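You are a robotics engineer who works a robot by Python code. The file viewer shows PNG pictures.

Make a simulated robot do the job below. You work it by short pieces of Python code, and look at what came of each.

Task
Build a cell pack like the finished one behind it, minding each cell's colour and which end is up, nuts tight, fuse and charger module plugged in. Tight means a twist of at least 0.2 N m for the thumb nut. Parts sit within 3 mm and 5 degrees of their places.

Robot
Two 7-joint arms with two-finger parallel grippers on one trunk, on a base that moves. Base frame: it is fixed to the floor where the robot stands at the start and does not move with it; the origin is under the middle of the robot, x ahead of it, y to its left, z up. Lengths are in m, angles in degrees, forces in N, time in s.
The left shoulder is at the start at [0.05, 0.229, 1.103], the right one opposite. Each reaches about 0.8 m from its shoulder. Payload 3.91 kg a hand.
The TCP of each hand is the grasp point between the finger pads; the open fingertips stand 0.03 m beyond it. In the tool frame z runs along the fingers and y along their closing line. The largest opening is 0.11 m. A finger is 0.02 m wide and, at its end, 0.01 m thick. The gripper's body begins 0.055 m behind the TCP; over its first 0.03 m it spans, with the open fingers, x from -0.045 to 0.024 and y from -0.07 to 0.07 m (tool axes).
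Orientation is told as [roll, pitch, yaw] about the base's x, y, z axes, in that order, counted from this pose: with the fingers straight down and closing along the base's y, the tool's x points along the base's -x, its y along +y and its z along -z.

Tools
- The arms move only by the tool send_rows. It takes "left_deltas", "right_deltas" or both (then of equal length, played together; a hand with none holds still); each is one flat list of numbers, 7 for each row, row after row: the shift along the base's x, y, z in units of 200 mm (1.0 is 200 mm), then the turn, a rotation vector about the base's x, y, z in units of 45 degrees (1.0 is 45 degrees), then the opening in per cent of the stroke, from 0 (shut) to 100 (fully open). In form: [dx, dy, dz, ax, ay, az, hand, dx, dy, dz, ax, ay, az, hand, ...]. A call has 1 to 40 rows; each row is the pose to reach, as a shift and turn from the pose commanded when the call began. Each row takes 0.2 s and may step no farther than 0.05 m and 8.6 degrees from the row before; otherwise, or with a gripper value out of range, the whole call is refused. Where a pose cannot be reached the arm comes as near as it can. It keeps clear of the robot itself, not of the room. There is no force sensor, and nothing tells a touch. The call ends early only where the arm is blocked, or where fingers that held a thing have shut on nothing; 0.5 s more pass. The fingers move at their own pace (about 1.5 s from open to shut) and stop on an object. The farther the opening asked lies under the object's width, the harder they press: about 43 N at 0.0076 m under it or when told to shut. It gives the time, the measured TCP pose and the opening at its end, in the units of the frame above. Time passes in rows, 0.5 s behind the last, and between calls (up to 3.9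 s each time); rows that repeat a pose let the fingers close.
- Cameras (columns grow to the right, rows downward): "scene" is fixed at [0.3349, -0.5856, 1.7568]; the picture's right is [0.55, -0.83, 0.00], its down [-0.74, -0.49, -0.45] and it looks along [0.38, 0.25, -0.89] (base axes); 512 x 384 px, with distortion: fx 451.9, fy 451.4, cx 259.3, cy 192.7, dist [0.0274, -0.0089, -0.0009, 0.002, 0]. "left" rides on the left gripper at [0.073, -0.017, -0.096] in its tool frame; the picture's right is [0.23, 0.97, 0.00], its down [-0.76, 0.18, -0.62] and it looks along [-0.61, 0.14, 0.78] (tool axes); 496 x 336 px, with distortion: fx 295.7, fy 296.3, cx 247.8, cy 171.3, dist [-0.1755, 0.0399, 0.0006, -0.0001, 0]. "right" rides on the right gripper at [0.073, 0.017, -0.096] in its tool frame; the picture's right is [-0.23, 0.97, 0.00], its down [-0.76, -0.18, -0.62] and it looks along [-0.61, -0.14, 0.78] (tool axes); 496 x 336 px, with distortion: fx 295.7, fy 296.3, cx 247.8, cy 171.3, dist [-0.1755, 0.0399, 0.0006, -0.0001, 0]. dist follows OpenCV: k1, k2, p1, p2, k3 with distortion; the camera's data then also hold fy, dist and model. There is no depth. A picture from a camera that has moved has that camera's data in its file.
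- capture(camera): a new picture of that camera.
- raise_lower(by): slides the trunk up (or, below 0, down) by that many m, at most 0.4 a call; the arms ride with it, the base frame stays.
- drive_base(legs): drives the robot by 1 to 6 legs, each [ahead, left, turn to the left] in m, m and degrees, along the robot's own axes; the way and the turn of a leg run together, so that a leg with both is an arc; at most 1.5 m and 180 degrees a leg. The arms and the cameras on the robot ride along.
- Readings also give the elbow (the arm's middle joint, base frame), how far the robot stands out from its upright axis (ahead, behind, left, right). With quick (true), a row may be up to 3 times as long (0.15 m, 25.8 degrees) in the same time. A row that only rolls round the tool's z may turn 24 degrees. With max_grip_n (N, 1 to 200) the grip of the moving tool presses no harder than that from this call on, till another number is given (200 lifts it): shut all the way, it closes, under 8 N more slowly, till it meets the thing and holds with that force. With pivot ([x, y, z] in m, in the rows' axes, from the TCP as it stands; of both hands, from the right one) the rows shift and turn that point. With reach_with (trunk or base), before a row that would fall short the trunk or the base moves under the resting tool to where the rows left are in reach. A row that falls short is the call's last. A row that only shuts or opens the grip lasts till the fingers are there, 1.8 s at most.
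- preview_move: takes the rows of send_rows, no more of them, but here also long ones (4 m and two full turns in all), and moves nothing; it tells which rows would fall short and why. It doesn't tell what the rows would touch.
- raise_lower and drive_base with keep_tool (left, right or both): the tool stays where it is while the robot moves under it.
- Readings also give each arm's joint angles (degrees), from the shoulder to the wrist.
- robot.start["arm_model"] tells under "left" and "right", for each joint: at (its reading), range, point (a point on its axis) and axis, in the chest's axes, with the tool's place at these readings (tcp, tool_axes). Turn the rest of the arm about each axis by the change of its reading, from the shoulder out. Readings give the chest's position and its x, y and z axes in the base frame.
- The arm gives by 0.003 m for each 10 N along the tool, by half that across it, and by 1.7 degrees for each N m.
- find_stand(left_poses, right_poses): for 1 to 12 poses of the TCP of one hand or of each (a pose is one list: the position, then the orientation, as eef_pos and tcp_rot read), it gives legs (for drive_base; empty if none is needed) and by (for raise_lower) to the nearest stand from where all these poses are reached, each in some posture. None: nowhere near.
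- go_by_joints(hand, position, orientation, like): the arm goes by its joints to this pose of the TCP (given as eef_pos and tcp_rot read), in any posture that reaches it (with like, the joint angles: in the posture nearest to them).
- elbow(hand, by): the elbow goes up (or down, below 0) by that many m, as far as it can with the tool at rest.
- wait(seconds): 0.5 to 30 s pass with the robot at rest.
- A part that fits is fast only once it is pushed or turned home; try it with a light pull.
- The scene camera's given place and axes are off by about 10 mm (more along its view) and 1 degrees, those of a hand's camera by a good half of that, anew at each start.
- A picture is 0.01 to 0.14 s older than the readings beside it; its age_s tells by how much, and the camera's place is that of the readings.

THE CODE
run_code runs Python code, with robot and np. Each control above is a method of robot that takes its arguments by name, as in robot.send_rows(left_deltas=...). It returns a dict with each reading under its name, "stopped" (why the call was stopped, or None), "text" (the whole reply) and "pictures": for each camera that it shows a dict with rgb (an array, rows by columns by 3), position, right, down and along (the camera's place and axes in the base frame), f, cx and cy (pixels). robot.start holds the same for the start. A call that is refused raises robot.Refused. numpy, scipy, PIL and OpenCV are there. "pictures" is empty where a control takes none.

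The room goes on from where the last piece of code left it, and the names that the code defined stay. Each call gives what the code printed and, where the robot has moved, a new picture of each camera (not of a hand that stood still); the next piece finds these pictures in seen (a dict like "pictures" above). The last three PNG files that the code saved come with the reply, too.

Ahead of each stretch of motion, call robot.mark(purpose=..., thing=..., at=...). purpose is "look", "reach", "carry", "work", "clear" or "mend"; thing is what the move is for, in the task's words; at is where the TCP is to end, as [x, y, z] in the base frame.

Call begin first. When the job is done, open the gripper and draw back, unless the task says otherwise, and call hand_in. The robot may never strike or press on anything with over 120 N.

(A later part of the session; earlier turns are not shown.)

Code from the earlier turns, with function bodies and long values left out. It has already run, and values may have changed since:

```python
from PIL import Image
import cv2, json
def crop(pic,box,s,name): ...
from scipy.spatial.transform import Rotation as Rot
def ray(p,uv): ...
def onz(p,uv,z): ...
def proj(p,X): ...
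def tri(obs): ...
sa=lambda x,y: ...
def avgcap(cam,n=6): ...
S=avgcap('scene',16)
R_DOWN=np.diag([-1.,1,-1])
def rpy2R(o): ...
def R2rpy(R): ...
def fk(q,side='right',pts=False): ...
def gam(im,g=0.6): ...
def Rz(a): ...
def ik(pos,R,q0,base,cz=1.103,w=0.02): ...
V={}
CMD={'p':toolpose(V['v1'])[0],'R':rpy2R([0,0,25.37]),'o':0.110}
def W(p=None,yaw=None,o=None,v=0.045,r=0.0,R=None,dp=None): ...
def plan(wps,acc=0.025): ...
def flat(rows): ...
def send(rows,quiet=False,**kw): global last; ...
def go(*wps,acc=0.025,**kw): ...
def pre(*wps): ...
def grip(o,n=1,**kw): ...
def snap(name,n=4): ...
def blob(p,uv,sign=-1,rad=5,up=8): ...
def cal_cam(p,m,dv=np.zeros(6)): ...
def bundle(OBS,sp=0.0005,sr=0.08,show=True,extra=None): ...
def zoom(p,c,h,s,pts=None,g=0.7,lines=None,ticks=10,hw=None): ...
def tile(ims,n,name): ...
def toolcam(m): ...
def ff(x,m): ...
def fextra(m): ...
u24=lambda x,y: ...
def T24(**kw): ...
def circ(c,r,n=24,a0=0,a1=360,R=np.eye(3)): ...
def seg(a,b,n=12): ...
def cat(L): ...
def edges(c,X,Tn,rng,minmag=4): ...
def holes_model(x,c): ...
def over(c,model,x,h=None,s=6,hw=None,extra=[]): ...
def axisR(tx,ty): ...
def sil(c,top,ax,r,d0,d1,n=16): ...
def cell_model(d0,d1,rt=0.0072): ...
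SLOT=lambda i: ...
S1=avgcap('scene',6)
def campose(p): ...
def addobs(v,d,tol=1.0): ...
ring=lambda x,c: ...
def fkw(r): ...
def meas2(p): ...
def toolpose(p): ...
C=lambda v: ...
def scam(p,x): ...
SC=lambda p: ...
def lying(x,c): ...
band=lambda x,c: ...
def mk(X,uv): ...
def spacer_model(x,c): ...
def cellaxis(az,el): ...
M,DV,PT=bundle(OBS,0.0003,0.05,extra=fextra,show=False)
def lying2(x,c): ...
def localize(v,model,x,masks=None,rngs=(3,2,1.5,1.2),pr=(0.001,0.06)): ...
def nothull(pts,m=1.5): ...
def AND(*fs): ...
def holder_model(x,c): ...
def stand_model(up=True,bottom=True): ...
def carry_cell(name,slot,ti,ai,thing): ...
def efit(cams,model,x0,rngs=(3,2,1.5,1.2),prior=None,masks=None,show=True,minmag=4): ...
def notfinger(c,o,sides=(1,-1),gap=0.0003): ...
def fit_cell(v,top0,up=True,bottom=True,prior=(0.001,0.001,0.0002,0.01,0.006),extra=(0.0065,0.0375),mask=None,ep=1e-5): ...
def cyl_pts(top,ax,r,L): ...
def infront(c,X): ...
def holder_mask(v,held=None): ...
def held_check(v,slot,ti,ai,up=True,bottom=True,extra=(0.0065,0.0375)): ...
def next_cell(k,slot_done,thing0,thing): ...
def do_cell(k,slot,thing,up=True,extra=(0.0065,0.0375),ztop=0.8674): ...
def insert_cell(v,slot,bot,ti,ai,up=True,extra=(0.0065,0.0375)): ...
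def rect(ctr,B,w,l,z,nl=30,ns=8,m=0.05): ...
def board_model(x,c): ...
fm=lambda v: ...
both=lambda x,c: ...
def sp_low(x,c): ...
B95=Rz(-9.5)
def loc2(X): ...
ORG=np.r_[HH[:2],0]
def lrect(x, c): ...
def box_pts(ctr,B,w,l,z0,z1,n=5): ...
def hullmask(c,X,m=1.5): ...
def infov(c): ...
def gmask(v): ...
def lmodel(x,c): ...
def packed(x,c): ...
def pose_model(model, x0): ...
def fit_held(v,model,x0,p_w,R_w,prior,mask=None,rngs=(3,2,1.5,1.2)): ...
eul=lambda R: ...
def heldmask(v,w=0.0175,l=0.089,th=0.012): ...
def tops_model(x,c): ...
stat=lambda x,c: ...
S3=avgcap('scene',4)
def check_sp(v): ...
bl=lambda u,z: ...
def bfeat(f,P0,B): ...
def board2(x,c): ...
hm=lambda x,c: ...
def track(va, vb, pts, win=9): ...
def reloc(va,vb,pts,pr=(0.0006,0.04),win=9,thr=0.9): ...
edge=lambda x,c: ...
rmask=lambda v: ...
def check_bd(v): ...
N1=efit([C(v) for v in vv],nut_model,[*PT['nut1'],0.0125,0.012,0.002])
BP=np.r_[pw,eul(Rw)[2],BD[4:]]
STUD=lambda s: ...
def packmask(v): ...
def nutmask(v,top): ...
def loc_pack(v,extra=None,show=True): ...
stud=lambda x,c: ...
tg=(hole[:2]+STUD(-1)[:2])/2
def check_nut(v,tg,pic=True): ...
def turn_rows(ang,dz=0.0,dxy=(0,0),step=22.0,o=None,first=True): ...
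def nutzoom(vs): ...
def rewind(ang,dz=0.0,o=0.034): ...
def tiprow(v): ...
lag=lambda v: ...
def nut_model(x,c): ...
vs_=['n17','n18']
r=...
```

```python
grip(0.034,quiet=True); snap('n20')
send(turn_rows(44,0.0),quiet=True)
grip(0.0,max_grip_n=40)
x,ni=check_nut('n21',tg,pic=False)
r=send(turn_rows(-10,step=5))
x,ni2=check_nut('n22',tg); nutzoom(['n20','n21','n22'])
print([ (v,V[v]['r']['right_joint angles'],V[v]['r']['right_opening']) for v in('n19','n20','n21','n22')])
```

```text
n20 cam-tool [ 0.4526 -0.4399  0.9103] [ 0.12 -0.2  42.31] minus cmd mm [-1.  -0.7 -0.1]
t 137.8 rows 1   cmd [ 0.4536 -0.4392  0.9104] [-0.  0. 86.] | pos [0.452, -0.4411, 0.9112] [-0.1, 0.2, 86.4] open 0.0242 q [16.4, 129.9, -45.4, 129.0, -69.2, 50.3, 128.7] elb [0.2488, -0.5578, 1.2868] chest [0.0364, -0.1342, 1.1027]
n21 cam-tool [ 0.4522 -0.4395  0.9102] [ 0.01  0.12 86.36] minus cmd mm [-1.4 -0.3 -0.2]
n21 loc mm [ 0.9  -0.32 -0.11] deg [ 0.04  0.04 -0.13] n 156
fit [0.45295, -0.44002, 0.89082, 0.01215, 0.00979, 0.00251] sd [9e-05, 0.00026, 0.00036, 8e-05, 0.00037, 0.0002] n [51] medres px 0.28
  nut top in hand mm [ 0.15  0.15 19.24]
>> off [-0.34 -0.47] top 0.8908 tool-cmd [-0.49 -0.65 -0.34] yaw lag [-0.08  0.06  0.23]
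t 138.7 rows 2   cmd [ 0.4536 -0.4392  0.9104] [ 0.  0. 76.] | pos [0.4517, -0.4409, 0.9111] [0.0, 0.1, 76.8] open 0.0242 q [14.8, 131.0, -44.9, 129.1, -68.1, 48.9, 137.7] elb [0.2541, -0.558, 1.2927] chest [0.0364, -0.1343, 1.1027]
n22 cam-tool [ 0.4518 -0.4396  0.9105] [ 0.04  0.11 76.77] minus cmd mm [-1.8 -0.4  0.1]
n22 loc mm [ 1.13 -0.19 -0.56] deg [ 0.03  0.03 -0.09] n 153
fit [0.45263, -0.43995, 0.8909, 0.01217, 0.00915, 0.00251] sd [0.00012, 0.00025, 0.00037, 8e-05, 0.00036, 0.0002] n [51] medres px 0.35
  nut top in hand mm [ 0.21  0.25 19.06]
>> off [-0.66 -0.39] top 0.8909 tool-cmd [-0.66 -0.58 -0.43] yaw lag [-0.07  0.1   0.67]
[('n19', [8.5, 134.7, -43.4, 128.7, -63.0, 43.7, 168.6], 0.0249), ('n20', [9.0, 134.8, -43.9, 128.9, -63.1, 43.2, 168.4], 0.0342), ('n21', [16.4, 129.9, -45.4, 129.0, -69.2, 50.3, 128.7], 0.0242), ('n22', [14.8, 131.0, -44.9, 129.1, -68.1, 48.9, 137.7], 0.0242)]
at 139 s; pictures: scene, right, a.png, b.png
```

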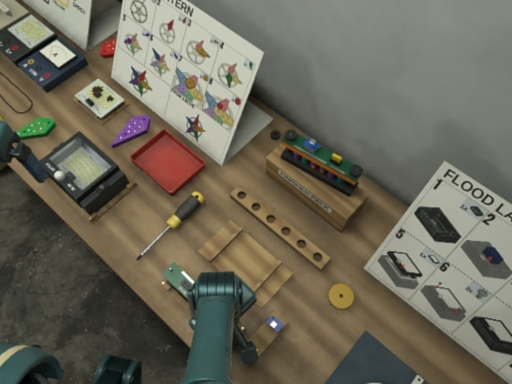

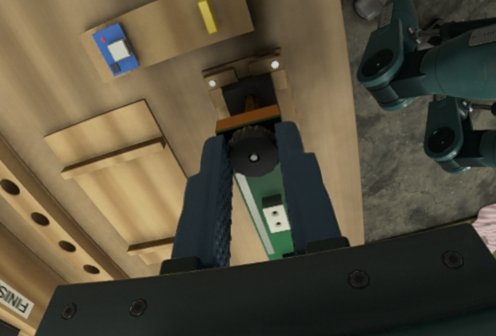

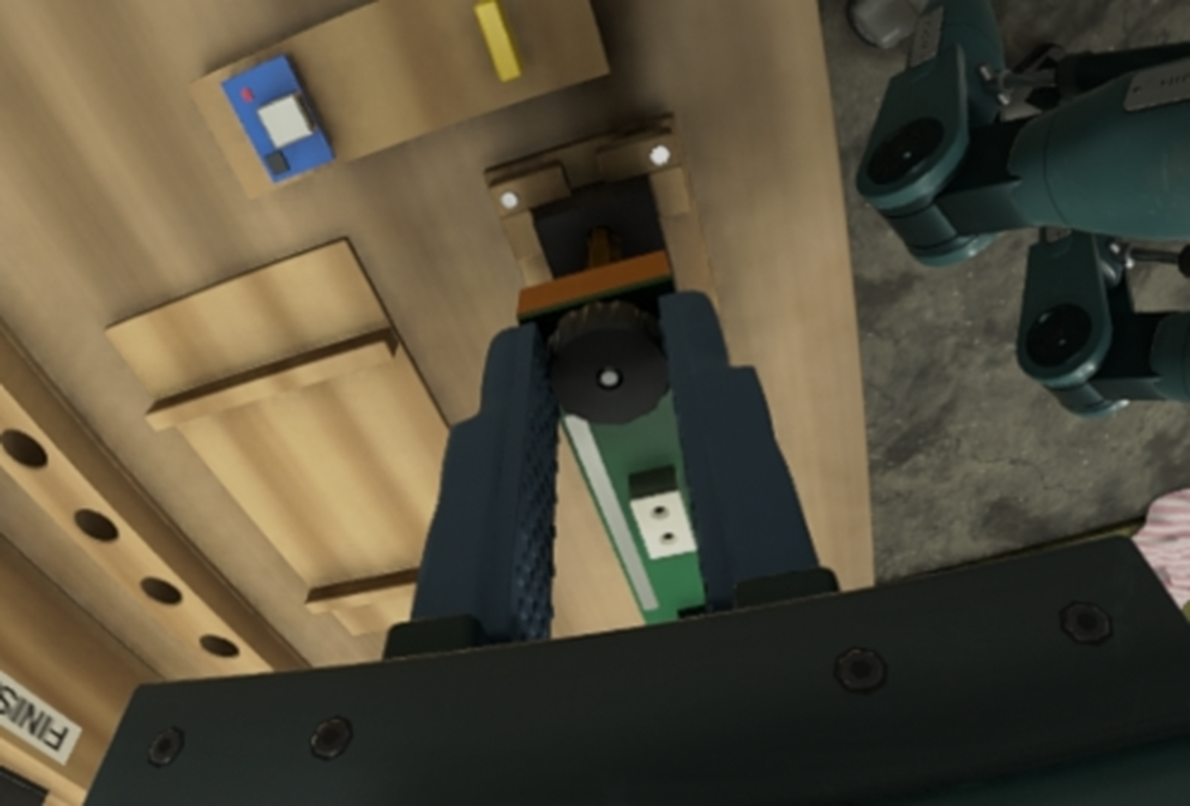

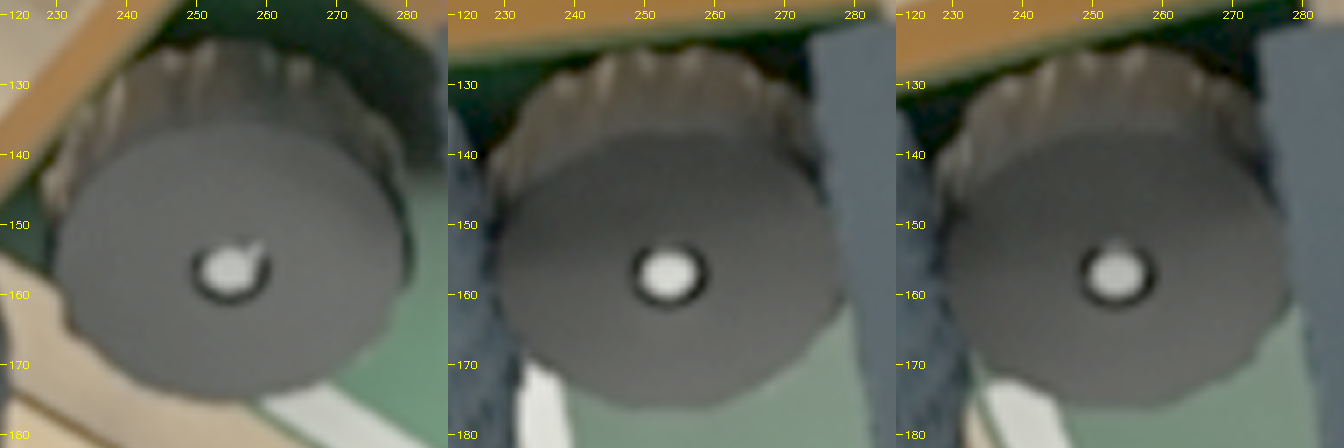

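```python
r=send(turn_rows(-9,step=9))
x,ni2=check_nut('n23',tg,pic=False); nutzoom(['n21','n22','n23'])
# the far nut and what stands round it
sc=SC(S)
u=blob(S,np.array([255+183/9-0.45,120+125/9-0.45]),-1,3)[0]; N2=onz(sc,u,0.8126); print('nut2',N2)
N2f=efit([sc,C('v2')],nut_model,[*N2,*N1[3:]],prior=[0.003,0.003,0.0002,1e-4,5e-4,1e-4],masks=[None,fm('v2')],rngs=(2,1.5,1.2)); N2=N2f[:3]
s24=lambda x,y:u24(x,y)
print('poster front-right foot',onz(sc,s24(533,392),0.8003),'rear-right foot',onz(sc,s24(655,286),0.8003))
ft=onz(sc,s24(533,392),0.8003)
for z in(1.0,1.05,1.08,1.1,1.12,1.15): X=onz(sc,s24(631,128),z); print('poster top',X,(B95.T@(X-ft)))
print('plinth top left front',onz(sc,sa(525,192),0.878),'right rear',onz(sc,sa(980,362),0.878),'right front',onz(sc,sa(884,470),0.878))
print('pack left nut',onz(sc,sa(632,88),0.878+0.0845),'board corner',onz(sc,sa(594,118),0.95))
print('bench rear edge',onz(sc,s24(680,290),0.8003),onz(sc,s24(900,445),0.8003))
print('wall',[onz(C('v2'),u24(*u),0.8003) for u in((1100,395),(600,572))])
```

```text
t 139.2 rows 1   cmd [ 0.4536 -0.4392  0.9104] [ 0.  0. 67.] | pos [0.4516, -0.4408, 0.9111] [0.0, 0.2, 67.8] open 0.0242 q [13.3, 132.0, -44.5, 129.1, -67.0, 47.6, 145.9] elb [0.2525, -0.5489, 1.2984] chest [0.0364, -0.1341, 1.1027]
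n23 cam-tool [ 0.4521 -0.4397  0.9102] [ 0.    0.18 67.81] minus cmd mm [-1.5 -0.5 -0.2]
n23 loc mm [ 0.6   0.17 -0.03] deg [ 0.04  0.04 -0.05] n 155
fit [0.4524, -0.43971, 0.89101, 0.01219, 0.00956, 0.00251] sd [0.00015, 0.00023, 0.00037, 8e-05, 0.00037, 0.0002] n [49] medres px 0.35
  nut top in hand mm [ 0.25  0.21 19.14]
>> off [-0.89 -0.15] top 0.891 tool-cmd [-0.88 -0.31 -0.25] yaw lag [-0.12  0.11  0.76]
nut2 [ 0.9125 -0.2642  0.8126]
fit [0.91247, -0.26393, 0.81262, 0.01209, 0.00945, 0.00253] sd [0.00024, 0.00017, 0.0002, 9e-05, 0.00035, 9e-05] n [56, 15] medres px 0.07
poster front-right foot [ 0.7751 -0.1961  0.8003] rear-right foot [ 0.9557 -0.2305  0.8003]
poster top [ 0.9665 -0.1912  1.    ] [0.188  0.0364 0.1997]
poster top [ 0.9245 -0.2175  1.05  ] [0.1509 0.0035 0.2497]
poster top [ 0.8994 -0.2333  1.08  ] [ 0.1287 -0.0162  0.2797]
poster top [ 0.8826 -0.2438  1.1   ] [ 0.1139 -0.0293  0.2997]
poster top [ 0.8658 -0.2544  1.12  ] [ 0.099  -0.0425  0.3197]
poster top [ 0.8406 -0.2701  1.15  ] [ 0.0768 -0.0622  0.3497]
plinth top left front [ 0.8063 -0.3038  0.878 ] right rear [ 0.8426 -0.5393  0.878 ] right front [ 0.7671 -0.527   0.878 ]
pack left nut [ 0.8362 -0.3426  0.9625] board corner [ 0.8198 -0.3325  0.95  ]
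bench rear edge [ 0.9656 -0.256   0.8003] [ 0.9208 -0.5383  0.8003]
wall [array([ 0.9771, -0.228 ,  0.8003]), array([ 0.9183, -0.614 ,  0.8003])]
at 139 s; pictures: scene, right, b.png
```

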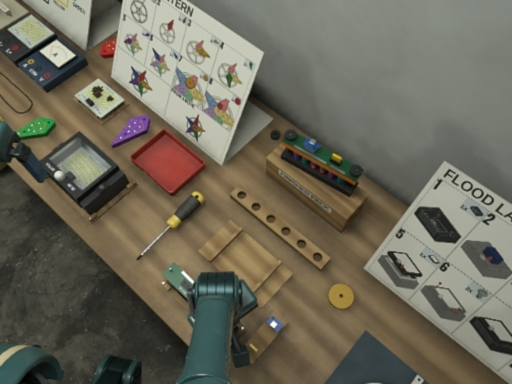

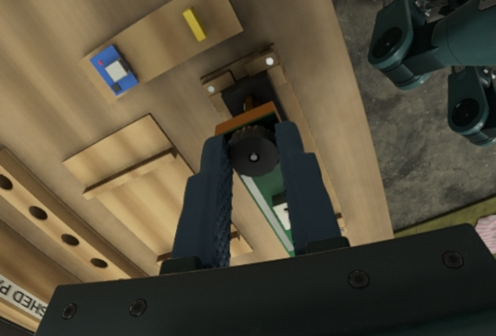

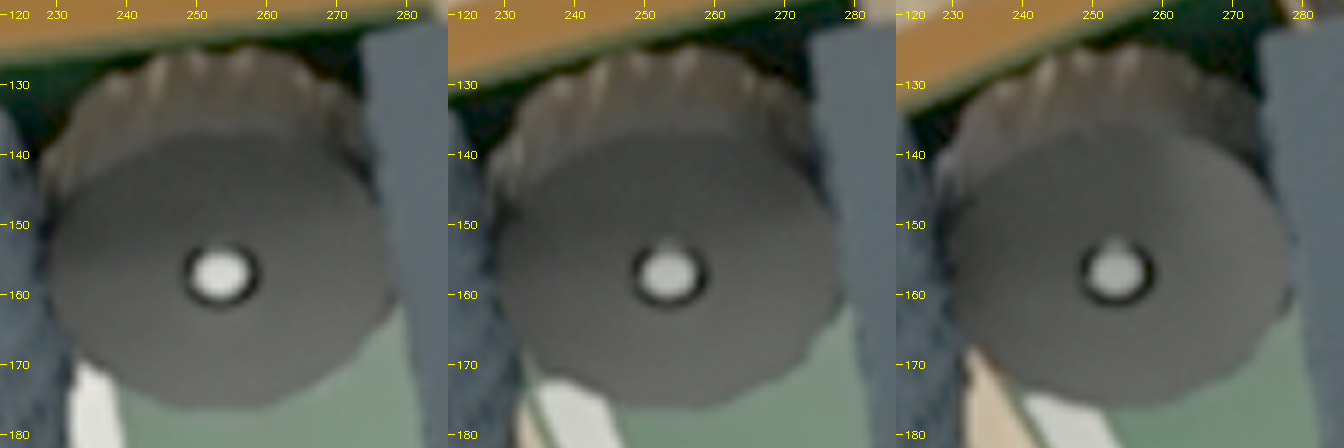

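```python
r=send(turn_rows(-12,step=6))
x,ni2=check_nut('n24',tg,pic=False); nutzoom(['n22','n23','n24'])
```

```text
t 139.9 rows 2   cmd [ 0.4536 -0.4392  0.9104] [-0.  0. 55.] | pos [0.4518, -0.4403, 0.9111] [0.1, 0.2, 55.7] open 0.0246 q [11.0, 133.3, -43.8, 128.9, -65.2, 45.8, 156.7] elb [0.26, -0.5443, 1.3003] chest [0.0362, -0.1339, 1.1028]
n24 cam-tool [ 0.4523 -0.4391  0.9103] [ 0.1   0.22 55.81] minus cmd mm [-1.3  0.1 -0.1]
n24 loc mm [0.69 0.05 0.04] deg [0.02 0.07 0.02] n 144
fit [0.4525, -0.4392, 0.89042, 0.01217, 0.00972, 0.00251] sd [0.00019, 0.0002, 0.00037, 7e-05, 0.00033, 0.0002] n [51] medres px 0.25
  nut top in hand mm [ 0.31  0.22 19.89]
>> off [-0.79  0.36] top 0.8904 tool-cmd [-0.65  0.18 -0.08] yaw lag [-0.1   0.29  0.83]
at 140 s; pictures: scene, right, b.png
```

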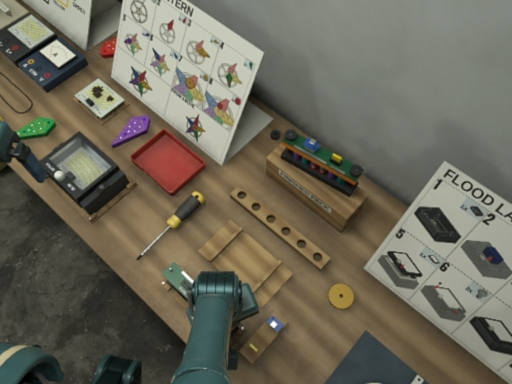

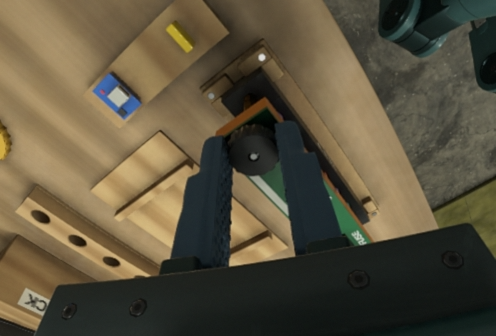

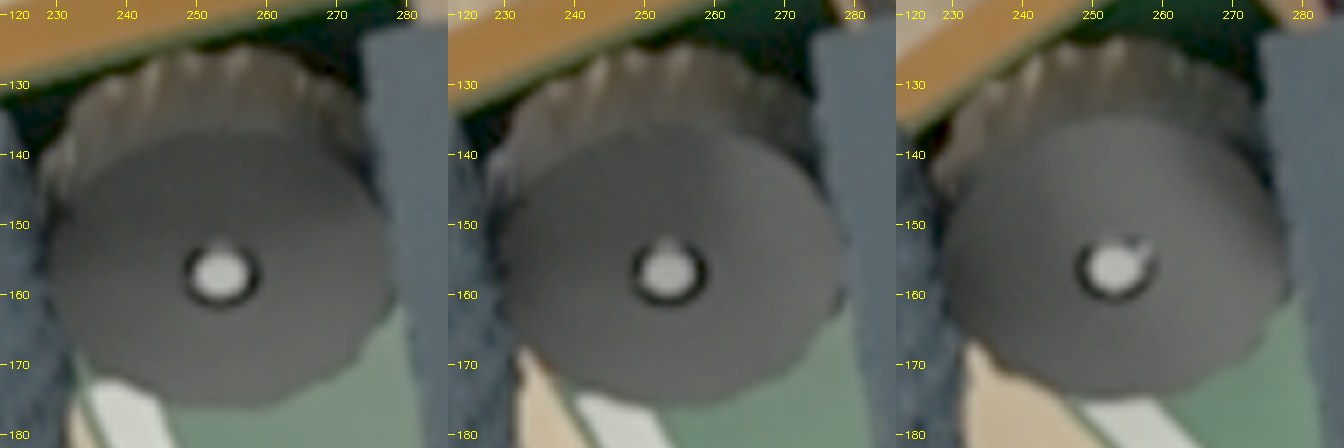

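```python
robot.mark(purpose='clear',thing='thumb nut',at=(CMD['p']+[0,0,0.05]).tolist())
grip(0.040)
snap('n25')
def relyaw(va,vb):
    c=C(va); g=cv2.cvtColor(c['rgb'],cv2.COLOR_RGB2GRAY)
    pts=cv2.goodFeaturesToTrack(g,80,0.02,12).reshape(-1,2)
    X=onz(c,pts,0.81); lx=(X-ORG)@B95
    ok=notfinger(None,0.024)(X,pts)&notfinger(None,0.04)(X,pts)&notfinger(None,0.052)(X,pts)&hullmask(c,box_pts(BP[:3],B95,0.0175,0.0895,0.012,-0.072,19),10)(X,pts)&(lx[:,0]>-0.05)&(pts.min(1)>14)&(pts[:,0]<480)&(pts[:,1]<265-0.14*pts[:,0])
    reloc(va,vb,list(X[ok]),pr=(0.002,0.5),win=7,thr=0.95)
    print('turn',np.round(Rot.from_matrix(C(vb)['tool'][1]@c['tool'][1].T).as_rotvec(degrees=True),2),'shift',np.round((C(vb)['tool'][0]-c['tool'][0])*1000,2))
relyaw('n24','n25'); relyaw('n19','n20')
nutzoom(['n24','n25'])
```

```text
t 140.5 rows 1   cmd [ 0.4536 -0.4392  0.9104] [-0.  0. 55.] | pos [0.4519, -0.4405, 0.9109] [0.0, 0.3, 55.2] open 0.0404 q [10.9, 133.4, -43.8, 128.9, -65.1, 45.7, 157.3] elb [0.2569, -0.5454, 1.3046] chest [0.0363, -0.1342, 1.1027]
n25 cam-tool [ 0.4523 -0.4395  0.91  ] [ 0.06  0.27 55.17] minus cmd mm [-1.4 -0.3 -0.4]
n25 via n24 mm [0.75 0.14 0.21] deg [ 0.17  0.09 -0.11] n 22 / 22 rms px 0.11
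turn [ 0.09  0.01 -0.76] shift [ 0.05 -0.33 -0.12]
n20 via n19 mm [ 0.61 -0.03 -0.79] deg [0.02 0.02 0.04] n 17 / 17 rms px 0.13
turn [ 0.3  -0.5   0.04] shift [ 0.14 -0.29  0.04]
at 140 s; pictures: scene, right, b.png
```

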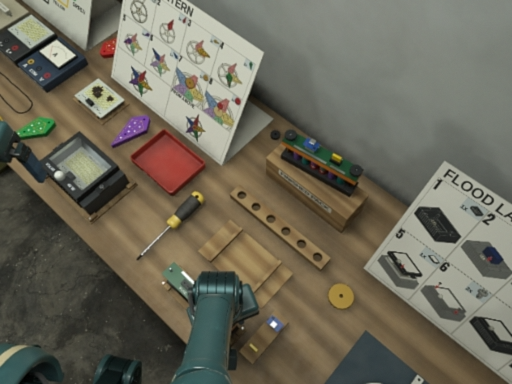

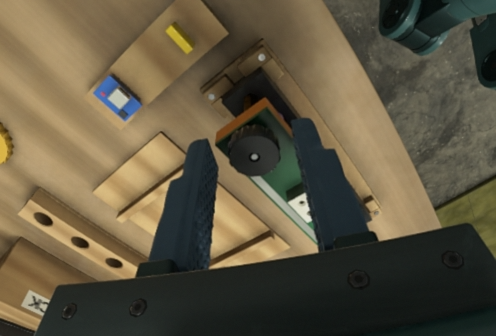

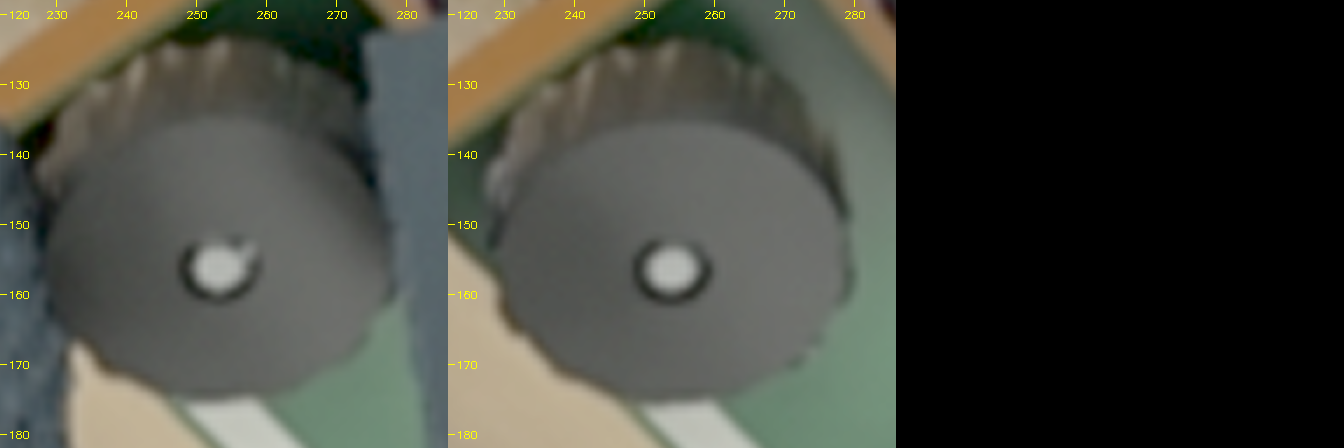

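```python
tc=toolcam(M)
for u in((135,685),(84,804),(1130,536),(1189,620),(600,622)):
    print(u,[np.round(onz(tc,u24(*u),z),4).tolist() for z in(-0.055,-0.06,-0.07)])
S5=avgcap('scene',10); S5['tp']=C('n25')['tool']
S1['tp']=C('h6b')['tool']; S3['tp']=C('s3')['tool']
def boxedges(x0,x1,y0,y1,z0,z1,n=14):
    cs=np.array([[x,y,z] for x in(x0,x1) for y in(y0,y1) for z in(z0,z1)]); L=[]
    for i in range(8):
        for j in range(i):
            if (cs[i]!=cs[j]).sum()==1: L.append(seg(cs[i],cs[j],n)[0])
    return np.vstack(L)
def handover(s_,t,R,h=55,s=6,side=1):
    sc=SC(s_); f=lambda X:proj(sc,X@R.T+t)
    return zoom(sc,f(np.array([0.01,0,-0.09])),h,s,[f(boxedges(-0.045,0.024,-0.07,0.07,-0.055,-0.085)),f(np.array([[0.081,0.015*side,-0.096],[0,0,-0.135],[0,0,-0.19],[0,0,0]]))],g=0.5)
Lp=np.array(robot.start['left_eef_pos']); 
tile([handover(S5,*S5['tp']),handover(S1,*S1['tp']),handover(S,Lp,R_DOWN,side=-1),handover(S5,np.array(last['left_eef_pos']),rpy2R(last['left_tcp_rot']),side=-1)],2,'a.png')
Image.fromarray(zoom(SC(S),(270,125),65,8,g=0.6)).save('b.png')
```

```text
(135, 685) [[0.0219, -0.0561, -0.055], [0.0292, -0.0475, -0.06], [0.0437, -0.0302, -0.07]]
(84, 804) [[-0.0122, -0.0962, -0.055], [-0.0008, -0.0827, -0.06], [0.022, -0.0556, -0.07]]
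(1130, 536) [[0.0216, 0.0561, -0.055], [0.0288, 0.0511, -0.06], [0.0434, 0.041, -0.07]]
(1189, 620) [[0.0016, 0.0701, -0.055], [0.0113, 0.0633, -0.06], [0.0307, 0.0498, -0.07]]
(600, 622) [[0.024, 0.0024, -0.055], [0.031, 0.0039, -0.06], [0.045, 0.0069, -0.07]]
at 140 s; pictures: a.png, b.png
```

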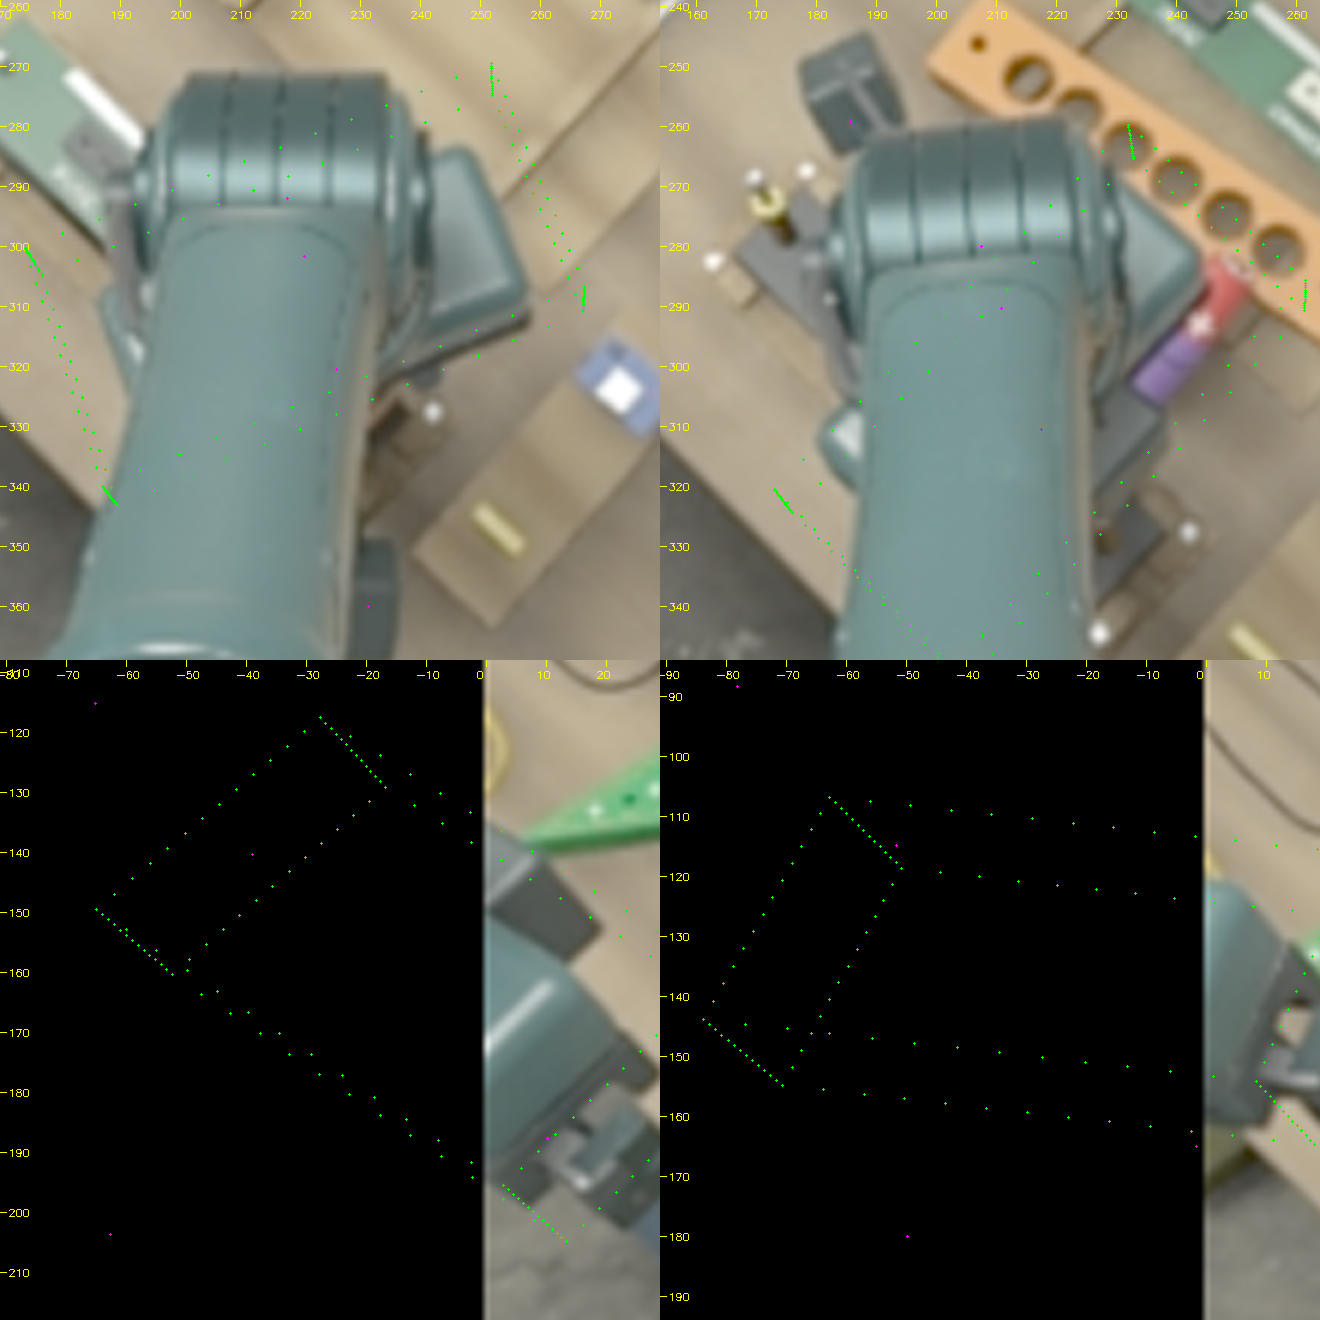

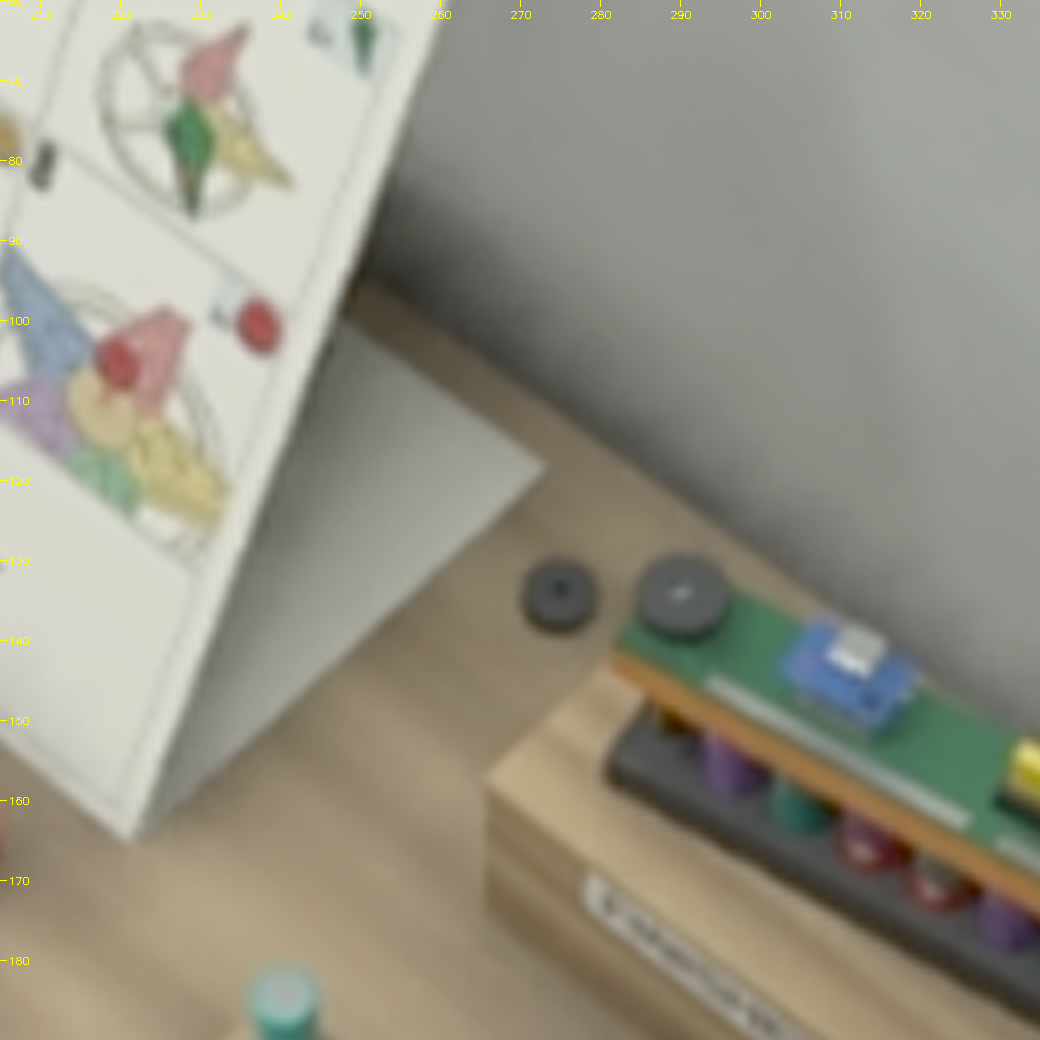

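```python
def boxsurf(x0,x1,y0,y1,z0,z1,d=0.008):
    ax=[np.linspace(a,b,max(2,int(abs(b-a)/d)+1)) for a,b in((x0,x1),(y0,y1),(z0,z1))]
    G=np.stack(np.meshgrid(*ax,indexing='ij'),-1); m=np.ones(G.shape[:3],bool); m[1:-1,1:-1,1:-1]=False; return G[m]
def handpts(o):
    parts={'finger':np.vstack([boxsurf(-0.01,0.01,s*o/2,s*(o/2+0.011),0.01,0.03) for s in(1,-1)]+[boxsurf(-0.012,0.012,s*o/2,s*(o/2+0.017),-0.055,0.01) for s in(1,-1)]),
    'body':boxsurf(-0.045,0.024,-0.057,0.057,-0.135,-0.055),'camera':boxsurf(0.02,0.106,0.0,0.034,-0.13,-0.085)}
    return parts
def sdbox(P,c,R,h):
    q=np.abs((P-c)@R)-h; return np.linalg.norm(np.maximum(q,0),axis=1)+np.minimum(q.max(1),0)
BPo=Rz(-10.8); Rpost=BPo@Rot.from_euler('y',30,degrees=True).as_matrix()
pl=np.array([0.8063,-0.3038,0.839])
OB={'poster':(ft+Rpost@[0.002,0.21,0.1495],Rpost,np.array([0.003,0.21,0.1495])),
'foot':(ft+BPo@[0.092,0.21,0.001],BPo,np.array([0.092,0.21,0.001])),
'plinth':(pl+B95@[0.039,-0.114,0],B95,np.array([0.039,0.114,0.039])),
'pack':(np.array([0.8385,-0.420,0.921]),Rz(-0.8),np.array([0.0195,0.090,0.044])),
'wall':(N2+B95@[0.051+0.1,0,0],B95,np.array([0.1,1,1]))}
def clear(t,R,o=0.036,sh=np.array([0.32,-0.25,1.103]),det=False):
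    out={}
    for pn,P_ in handpts(o).items():
        X=P_@R.T+t
        for on,b in OB.items(): out[(pn,on)]=sdbox(X,*b).min()
    wr=t-R[:,2]*0.19; f=np.array([-0.85,-0.35,0.35]); f/=np.linalg.norm(f)
    X=np.array([wr,t-R[:,2]*0.16]+[wr+f*s for s in(0.04,0.08,0.12,0.2)])
    for on,b in OB.items(): out[('wrist',on)]=sdbox(X,*b).min()-0.047
    k=sorted(out,key=out.get)
    return (out[k[0]],[(a,round(out[a],4)) for a in k[:5]]) if det else out[k[0]]
def grasp_pose(yaw,pitch,roll,dx=0):
    R=Rz(yaw)@Rot.from_euler('xy',[roll,pitch],degrees=True).as_matrix()@R_DOWN
    tip=np.r_[N2[:2],0.804+0.01*abs(np.sin(np.radians(pitch)))*0.6+0.02*abs(np.sin(np.radians(roll)))]+R[:,0]*dx
    return tip-R[:,2]*0.03,R
res=[]
for yaw in range(-180,180,10):
    best=max(((clear(*grasp_pose(yaw,p_,r_)),p_,r_) for p_ in(-24,-16,-8,0,8,16,24) for r_ in(-8,0,8)))
    res.append((yaw,round(best[0],4),best[1],best[2]))
print(res)
for a in((-10,0,0),(-10,-3,0),(-10,0,6),(-10,-3,6),(-15,-3,6),(-5,-3,6),(0,-5,6),(10,-8,8)): print(a,clear(*grasp_pose(*a),det=True))
print('table edge',loc2(onz(SC(S),s24(260,700),0.8003)),loc2(onz(C('n22'),u24(852,250),0.8003)))
```

```text
[(-180, np.float64(-0.0044), 24, 8), (-170, np.float64(-0.0037), 24, 8), (-160, np.float64(-0.005), 24, 8), (-150, np.float64(-0.0136), 16, 8), (-140, np.float64(-0.0074), 16, 8), (-130, np.float64(-0.0028), 16, 8), (-120, np.float64(0.0035), 8, 8), (-110, np.float64(0.0051), 8, 8), (-100, np.float64(0.002), 8, 8), (-90, np.float64(-0.0011), 0, 8), (-80, np.float64(-0.0061), 0, 8), (-70, np.float64(-0.01), 0, 8), (-60, np.float64(-0.0087), -8, 8), (-50, np.float64(-0.003), -8, 8), (-40, np.float64(-0.0019), -8, 8), (-30, np.float64(-0.001), -8, 8), (-20, np.float64(0.0002), -8, 8), (-10, np.float64(0.0042), 0, 8), (0, np.float64(0.0018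), -8, 8), (10, np.float64(-0.0017), -16, 0), (20, np.float64(0.0016), -16, 0), (30, np.float64(-0.0006), -16, 0), (40, np.float64(-0.0023), -16, -8), (50, np.float64(-0.0078), -16, -8), (60, np.float64(-0.0158), 0, -8), (70, np.float64(-0.0147), 0, 0), (80, np.float64(-0.0062), -16, 0), (90, np.float64(-0.0026), -8, -8), (100, np.float64(0.0009), 0, -8), (110, np.float64(0.0004), 0, -8), (120, np.float64(-0.0041), 0, -8), (130, np.float64(-0.0064), 8, -8), (140, np.float64(-0.0051), 16, -8), (150, np.float64(-0.0029), 24, -8), (160, np.float64(-0.0029), 24, -8), (170, np.float64(-0.0026), 24, 0)]
(-10, 0, 0) (np.float64(-0.004655070622418732), [(('wrist', 'poster'), np.float64(-0.0047)), (('wrist', 'wall'), np.float64(0.004)), (('body', 'wall'), np.float64(0.0055)), (('camera', 'poster'), np.float64(0.0076)), (('body', 'plinth'), np.float64(0.011))])
(-10, -3, 0) (np.float64(-0.005937156782531448), [(('wrist', 'poster'), np.float64(-0.0059)), (('camera', 'poster'), np.float64(0.0076)), (('body', 'plinth'), np.float64(0.0099)), (('body', 'wall'), np.float64(0.01)), (('body', 'poster'), np.float64(0.0102))])
(-10, 0, 6) (np.float64(0.004173312555606198), [(('wrist', 'wall'), np.float64(0.0042)), (('body', 'wall'), np.float64(0.0056)), (('body', 'plinth'), np.float64(0.0067)), (('finger', 'foot'), np.float64(0.0137)), (('body', 'poster'), np.float64(0.0138))])
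(-10, -3, 6) (np.float64(0.005617074748772412), [(('body', 'plinth'), np.float64(0.0056)), (('body', 'poster'), np.float64(0.0069)), (('body', 'pack'), np.float64(0.0086)), (('body', 'wall'), np.float64(0.0104)), (('finger', 'foot'), np.float64(0.0139))])
(-15, -3, 6) (np.float64(0.004403624895526038), [(('body', 'pack'), np.float64(0.0044)), (('body', 'plinth'), np.float64(0.0056)), (('body', 'wall'), np.float64(0.0064)), (('body', 'poster'), np.float64(0.0096)), (('finger', 'foot'), np.float64(0.0132))])
(-5, -3, 6) (np.float64(0.00515511416630067), [(('body', 'wall'), np.float64(0.0052)), (('body', 'plinth'), np.float64(0.0056)), (('body', 'poster'), np.float64(0.0062)), (('wrist', 'wall'), np.float64(0.0123)), (('finger', 'foot'), np.float64(0.0136))])
(0, -5, 6) (np.float64(0.0027178754810602834), [(('body', 'wall'), np.float64(0.0027)), (('body', 'plinth'), np.float64(0.0048)), (('body', 'poster'), np.float64(0.0085)), (('finger', 'foot'), np.float64(0.0135)), (('finger', 'plinth'), np.float64(0.0148))])
(10, -8, 8) (np.float64(-0.003794769883174176), [(('body', 'wall'), np.float64(-0.0038)), (('body', 'plinth'), np.float64(0.0063)), (('wrist', 'pack'), np.float64(0.0091)), (('finger', 'foot'), np.float64(0.0152)), (('finger', 'plinth'), np.float64(0.0162))])
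table edge [-0.1125  0.1714  0.8003] [-0.0745 -0.0407  0.8003]
at 140 s; pictures: none, as the robot has not moved
```

```python
def gp(ex,ey,z,yaw,pitch,roll):
    R=Rz(yaw)@Rot.from_euler('xy',[roll,pitch],degrees=True).as_matrix()@R_DOWN
    tip=np.r_[(N2+B95@[ex,ey,0])[:2],z]; return tip-R[:,2]*0.03,R
for a,o in [((-0.003,-0.008,0.805,-9.5,-1.5,1.5),0.05),((-0.002,-0.006,0.805,-9.5,-2,2),0.046),((0,-0.006,0.805,-9.5,-3,2.5),0.046),((-0.005,-0.012,0.805,-9.5,0,0),0.058)]:
    print(a,clear(*gp(*a),o,det=True))
for z in(0.82,0.84,0.86,0.88,0.90,0.93,0.96,1.0,1.05):
    b=max((clear(*gp(ex,ey,z,-9.5,-2,2),0.046),ex,ey) for ex in(-0.06,-0.04,-0.02,-0.01,-0.006,-0.003,0) for ey in(-0.035,-0.028,-0.022,-0.016,-0.01,-0.005))
    print(z,b,clear(*gp(b[1],b[2],z,-9.5,-2,2),0.046,det=True)[1][:3])
Bb=Rz(25.43); c=C('n10'); o_=Bb.T@(c['position']-[0.036,-0.134,0])
for nm_,u in dict(hip=(190,650),hip_outer=(315,640),thigh_top=(210,520),thigh_mid=(215,400),pelvis=(60,600),ring=(60,700),knee=(218,275)).items():
    d=Bb.T@ray(c,u24(*u)); print(nm_,[np.round(o_+d*(xx-o_[0])/d[0],3).tolist() for xx in(0.0,0.08,0.16,0.24)])
kn=tri([(C('n22'),u24(907,156)),(C('n8'),u24(942,8))]); print('knee',Bb.T@(kn[0]-[0.036,-0.134,0]),kn[1])
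kn=tri([(C('n22'),u24(1058,338)),(C('n10'),u24(37,250))]); print('left knee',Bb.T@(kn[0]-[0.036,-0.134,0]),kn[1])
crop(gam(V['n18']['rgb']),(0,0,496,336),2.4,'a.png'); crop(gam(V['hv1']['rgb']),(0,0,250,336),2.4,'b.png')
```

```text
(-0.003, -0.008, 0.805, -9.5, -1.5, 1.5) (np.float64(0.006080877093586786), [(('finger', 'plinth'), np.float64(0.0061)), (('wrist', 'poster'), np.float64(0.0079)), (('body', 'poster'), np.float64(0.0096)), (('body', 'plinth'), np.float64(0.0098)), (('body', 'wall'), np.float64(0.0112))])
(-0.002, -0.006, 0.805, -9.5, -2, 2) (np.float64(0.007841602566592575), [(('wrist', 'poster'), np.float64(0.0078)), (('body', 'plinth'), np.float64(0.0091)), (('body', 'poster'), np.float64(0.0091)), (('finger', 'plinth'), np.float64(0.0091)), (('body', 'wall'), np.float64(0.0109))])
(0, -0.006, 0.805, -9.5, -3, 2.5) (np.float64(0.008063759525879156), [(('body', 'plinth'), np.float64(0.0081)), (('body', 'poster'), np.float64(0.0084)), (('finger', 'plinth'), np.float64(0.0087)), (('wrist', 'poster'), np.float64(0.0098)), (('body', 'pack'), np.float64(0.01))])
(-0.005, -0.012, 0.805, -9.5, 0, 0) (np.float64(0.003137038301388957), [(('finger', 'plinth'), np.float64(0.0031)), (('wrist', 'poster'), np.float64(0.0064)), (('wrist', 'wall'), np.float64(0.009)), (('body', 'wall'), np.float64(0.011)), (('body', 'plinth'), np.float64(0.012))])
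0.82 (np.float64(0.006123118748587399), 0, -0.028) [(('finger', 'plinth'), np.float64(0.0061)), (('body', 'wall'), np.float64(0.0089)), (('body', 'pack'), np.float64(0.0099))]
0.84 (np.float64(0.006928731285351028), 0, -0.022) [(('finger', 'plinth'), np.float64(0.0069)), (('body', 'wall'), np.float64(0.0089)), (('wrist', 'wall'), np.float64(0.0106))]
0.86 (np.float64(0.007497246971654348), 0, -0.028) [(('finger', 'plinth'), np.float64(0.0075)), (('body', 'wall'), np.float64(0.0089)), (('wrist', 'wall'), np.float64(0.0106))]
0.88 (np.float64(0.008922638350671044), 0, -0.035) [(('body', 'wall'), np.float64(0.0089)), (('finger', 'plinth'), np.float64(0.0102)), (('wrist', 'wall'), np.float64(0.0106))]
0.9 (np.float64(0.016625159811506442), -0.01, -0.035) [(('finger', 'pack'), np.float64(0.0166)), (('body', 'pack'), np.float64(0.0171)), (('body', 'wall'), np.float64(0.0189))]
0.93 (np.float64(0.017813710709106593), -0.01, -0.035) [(('finger', 'pack'), np.float64(0.0178)), (('body', 'wall'), np.float64(0.0189)), (('wrist', 'wall'), np.float64(0.0206))]
0.96 (np.float64(0.01892263835067101), -0.01, -0.035) [(('body', 'wall'), np.float64(0.0189)), (('wrist', 'wall'), np.float64(0.0206)), (('body', 'poster'), np.float64(0.022))]
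1.0 (np.float64(0.03668932550199584), -0.06, -0.028) [(('finger', 'pack'), np.float64(0.0367)), (('body', 'poster'), np.float64(0.038)), (('finger', 'poster'), np.float64(0.0391))]
1.05 (np.float64(0.05880939713531421), -0.06, -0.035) [(('finger', 'poster'), np.float64(0.0588)), (('body', 'wall'), np.float64(0.0689)), (('wrist', 'wall'), np.float64(0.0706))]
hip [[0.0, -0.163, 0.776], [0.08, -0.236, 0.833], [0.16, -0.309, 0.89], [0.24, -0.382, 0.947]]
hip_outer [[0.0, -0.25, 0.772], [0.08, -0.302, 0.83], [0.16, -0.353, 0.888], [0.24, -0.405, 0.946]]
thigh_top [[0.0, -0.128, 0.659], [0.08, -0.21, 0.745], [0.16, -0.291, 0.83], [0.24, -0.373, 0.916]]
thigh_mid [[0.0, -0.06, 0.496], [0.08, -0.158, 0.621], [0.16, -0.256, 0.746], [0.24, -0.354, 0.872]]
pelvis [[0.0, -0.027, 0.729], [0.08, -0.133, 0.797], [0.16, -0.239, 0.866], [0.24, -0.346, 0.934]]
ring [[0.0, -0.079, 0.811], [0.08, -0.173, 0.859], [0.16, -0.266, 0.908], [0.24, -0.359, 0.956]]
knee [[0.0, 0.077, 0.192], [0.08, -0.054, 0.392], [0.16, -0.186, 0.591], [0.24, -0.317, 0.79]]
knee [ 0.1611 -0.2557  0.558 ] [array([ 0.3, -0.8]), array([0. , 0.9])]
left knee [0.1647 0.0813 0.4485] [array([-0., -0.]), array([-0.,  0.])]
at 140 s; pictures: a.png, b.png
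```

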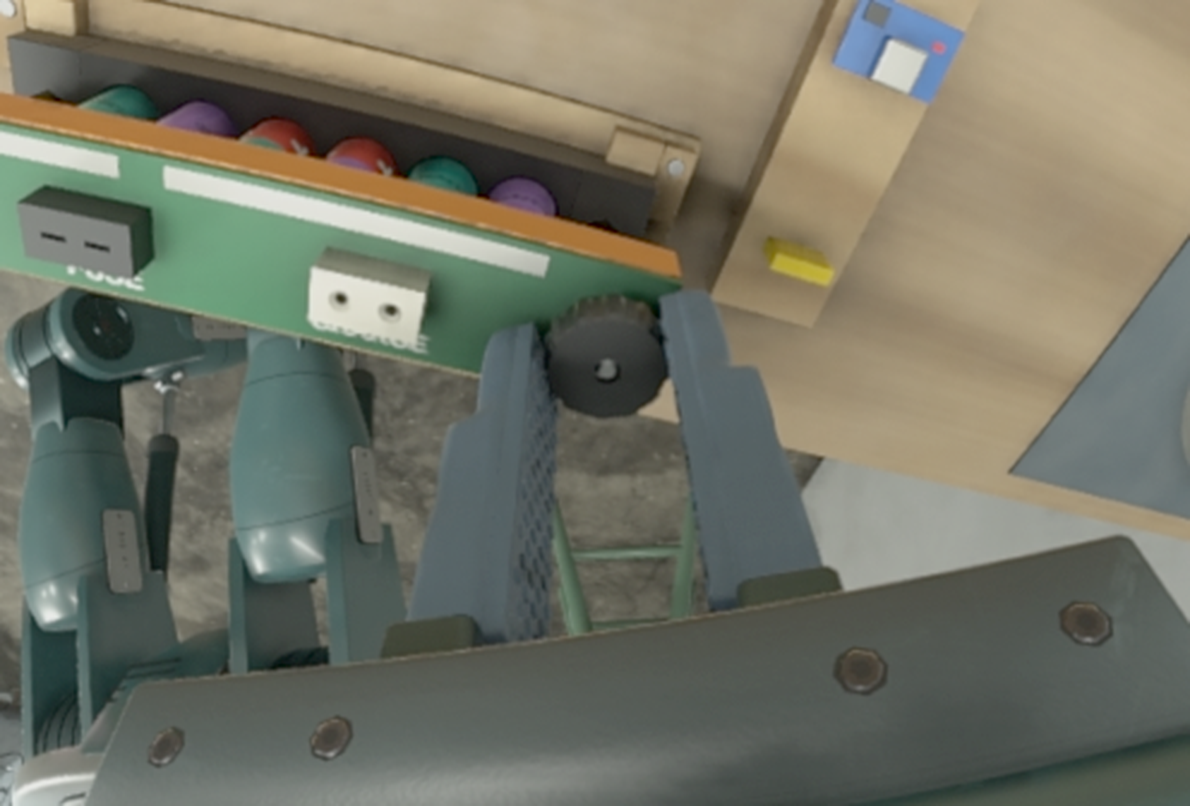

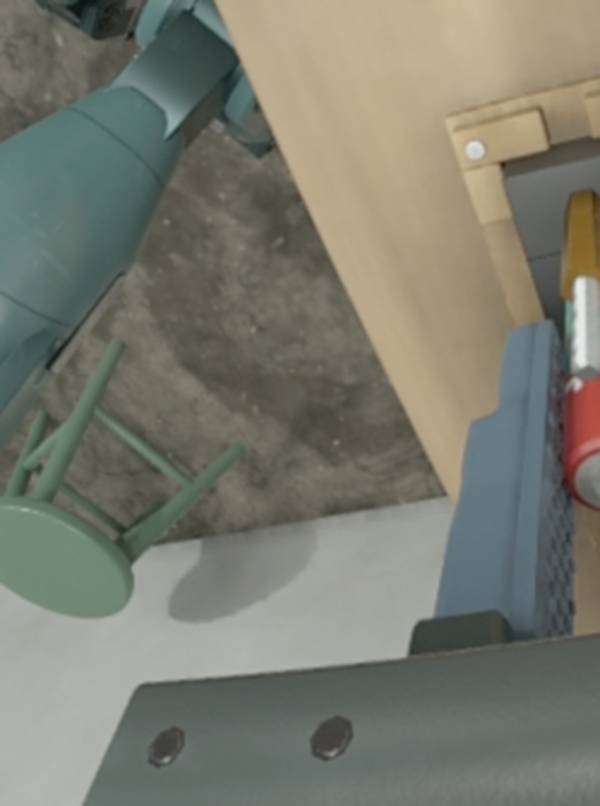

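```python
robot.mark(purpose='reach',thing='second thumb nut',at=[*N2[:2],0.835])
p0=CMD['p'].copy(); p1=np.array([0.615,-0.355,1.06])
rows=[np.r_[p0+[0,0,z],0,0,0,0.04] for z in(0.01,0.03)]
n=16; s_=np.linspace(0,1,n+1)[1:]; wts=np.ones(n); wts[[0,-1]]=0.4; wts[[1,-2]]=0.8; s_=np.cumsum(wts)/wts.sum()
a=p0+[0,0,0.03]; b=p0+[0,0,0.15]
for s in s_: rows.append(np.r_[(1-s)**2*a+2*s*(1-s)*b+s*s*p1,0,0,295.5*s,0.04])
rows=np.array(rows); print(np.diff(rows[:,5]).max())
r=robot.preview_move(right_deltas=flat(rows)); print(r['text'])
if 'every row' in r['text']:
    r=send(rows,quick=True)
    if not r['stopped']:
        snap('f0'); ch0=(np.array(r['chest position']),np.degrees(np.arctan2(r['chest axes'][0][1],r['chest axes'][0][0])))
        r=robot.drive_base(legs=[[0.165,0,0]]); last=r; print(r['text'])
        ch1=(np.array(r['chest position']),np.degrees(np.arctan2(r['chest axes'][0][1],r['chest axes'][0][0])))
        D=Rz(ch1[1]-ch0[1]); zz=CMD['p'][2]; CMD['p']=D@(CMD['p']-ch0[0])+ch1[0]; CMD['p'][2]=zz; CMD['R']=D@CMD['R']
        p=snap('f1'); print(R2rpy(CMD['R'])); crop(p,(0,0,496,336),2.4,'a.png')
```

```text
20.52083333333337
every row is in reach
t 144.5 rows 18   cmd [ 0.615 -0.355  1.06 ] [-0.   0.  -9.5] | pos [0.6145, -0.3569, 1.0586] [0.2, 0.0, -9.3] open 0.0404 q [-24.2, 118.8, 27.1, 89.5, -63.8, 90.0, -133.1] elb [0.3649, -0.5263, 1.2398] chest [0.0364, -0.1344, 1.1033]
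f0 cam-tool [ 0.6154 -0.3566  1.0586] [ 0.18 -0.01 -9.22] minus cmd mm [ 0.4 -1.6 -1.4]
t: 146.2
left_eef_pos: [0.5817, 0.0596, 1.1006]
left_tcp_rot: [0.0, -0.1, 25.6]
left_opening: 0.1101
left_joint angles: [117.9, 3.0, -90.6, 77.9, -62.9, 96.5, -103.6]
left_elbow: [0.3773, 0.2785, 1.2516]
right_eef_pos: [0.7631, -0.2854, 1.0601]
right_tcp_rot: [0.0, 0.0, -9.3]
right_opening: 0.0404
right_joint angles: [-24.2, 118.9, 27.1, 89.6, -63.8, 90.2, -132.9]
right_elbow: [0.5141, -0.4553, 1.24]
trunk travel left (down, up): [-0.323, 0.18]
robot x, y, heading: [0.1819, -0.0652, 25.5]
stands out: [0.48, 0.295, 0.295, 0.562]
chest position: [0.1839, -0.0634, 1.103]
chest axes: [[0.9025, 0.4308, -0.0003], [-0.4308, 0.9025, 0.0], [0.0003, 0.0001, 1.0]]
f1 cam-tool [ 0.7627 -0.2849  1.0596] [-0.04  0.07 -9.27] minus cmd mm [-0.1 -1.8 -0.4]
[-0.      0.     -9.4128]
at 146 s; pictures: scene, right, left, a.png
```

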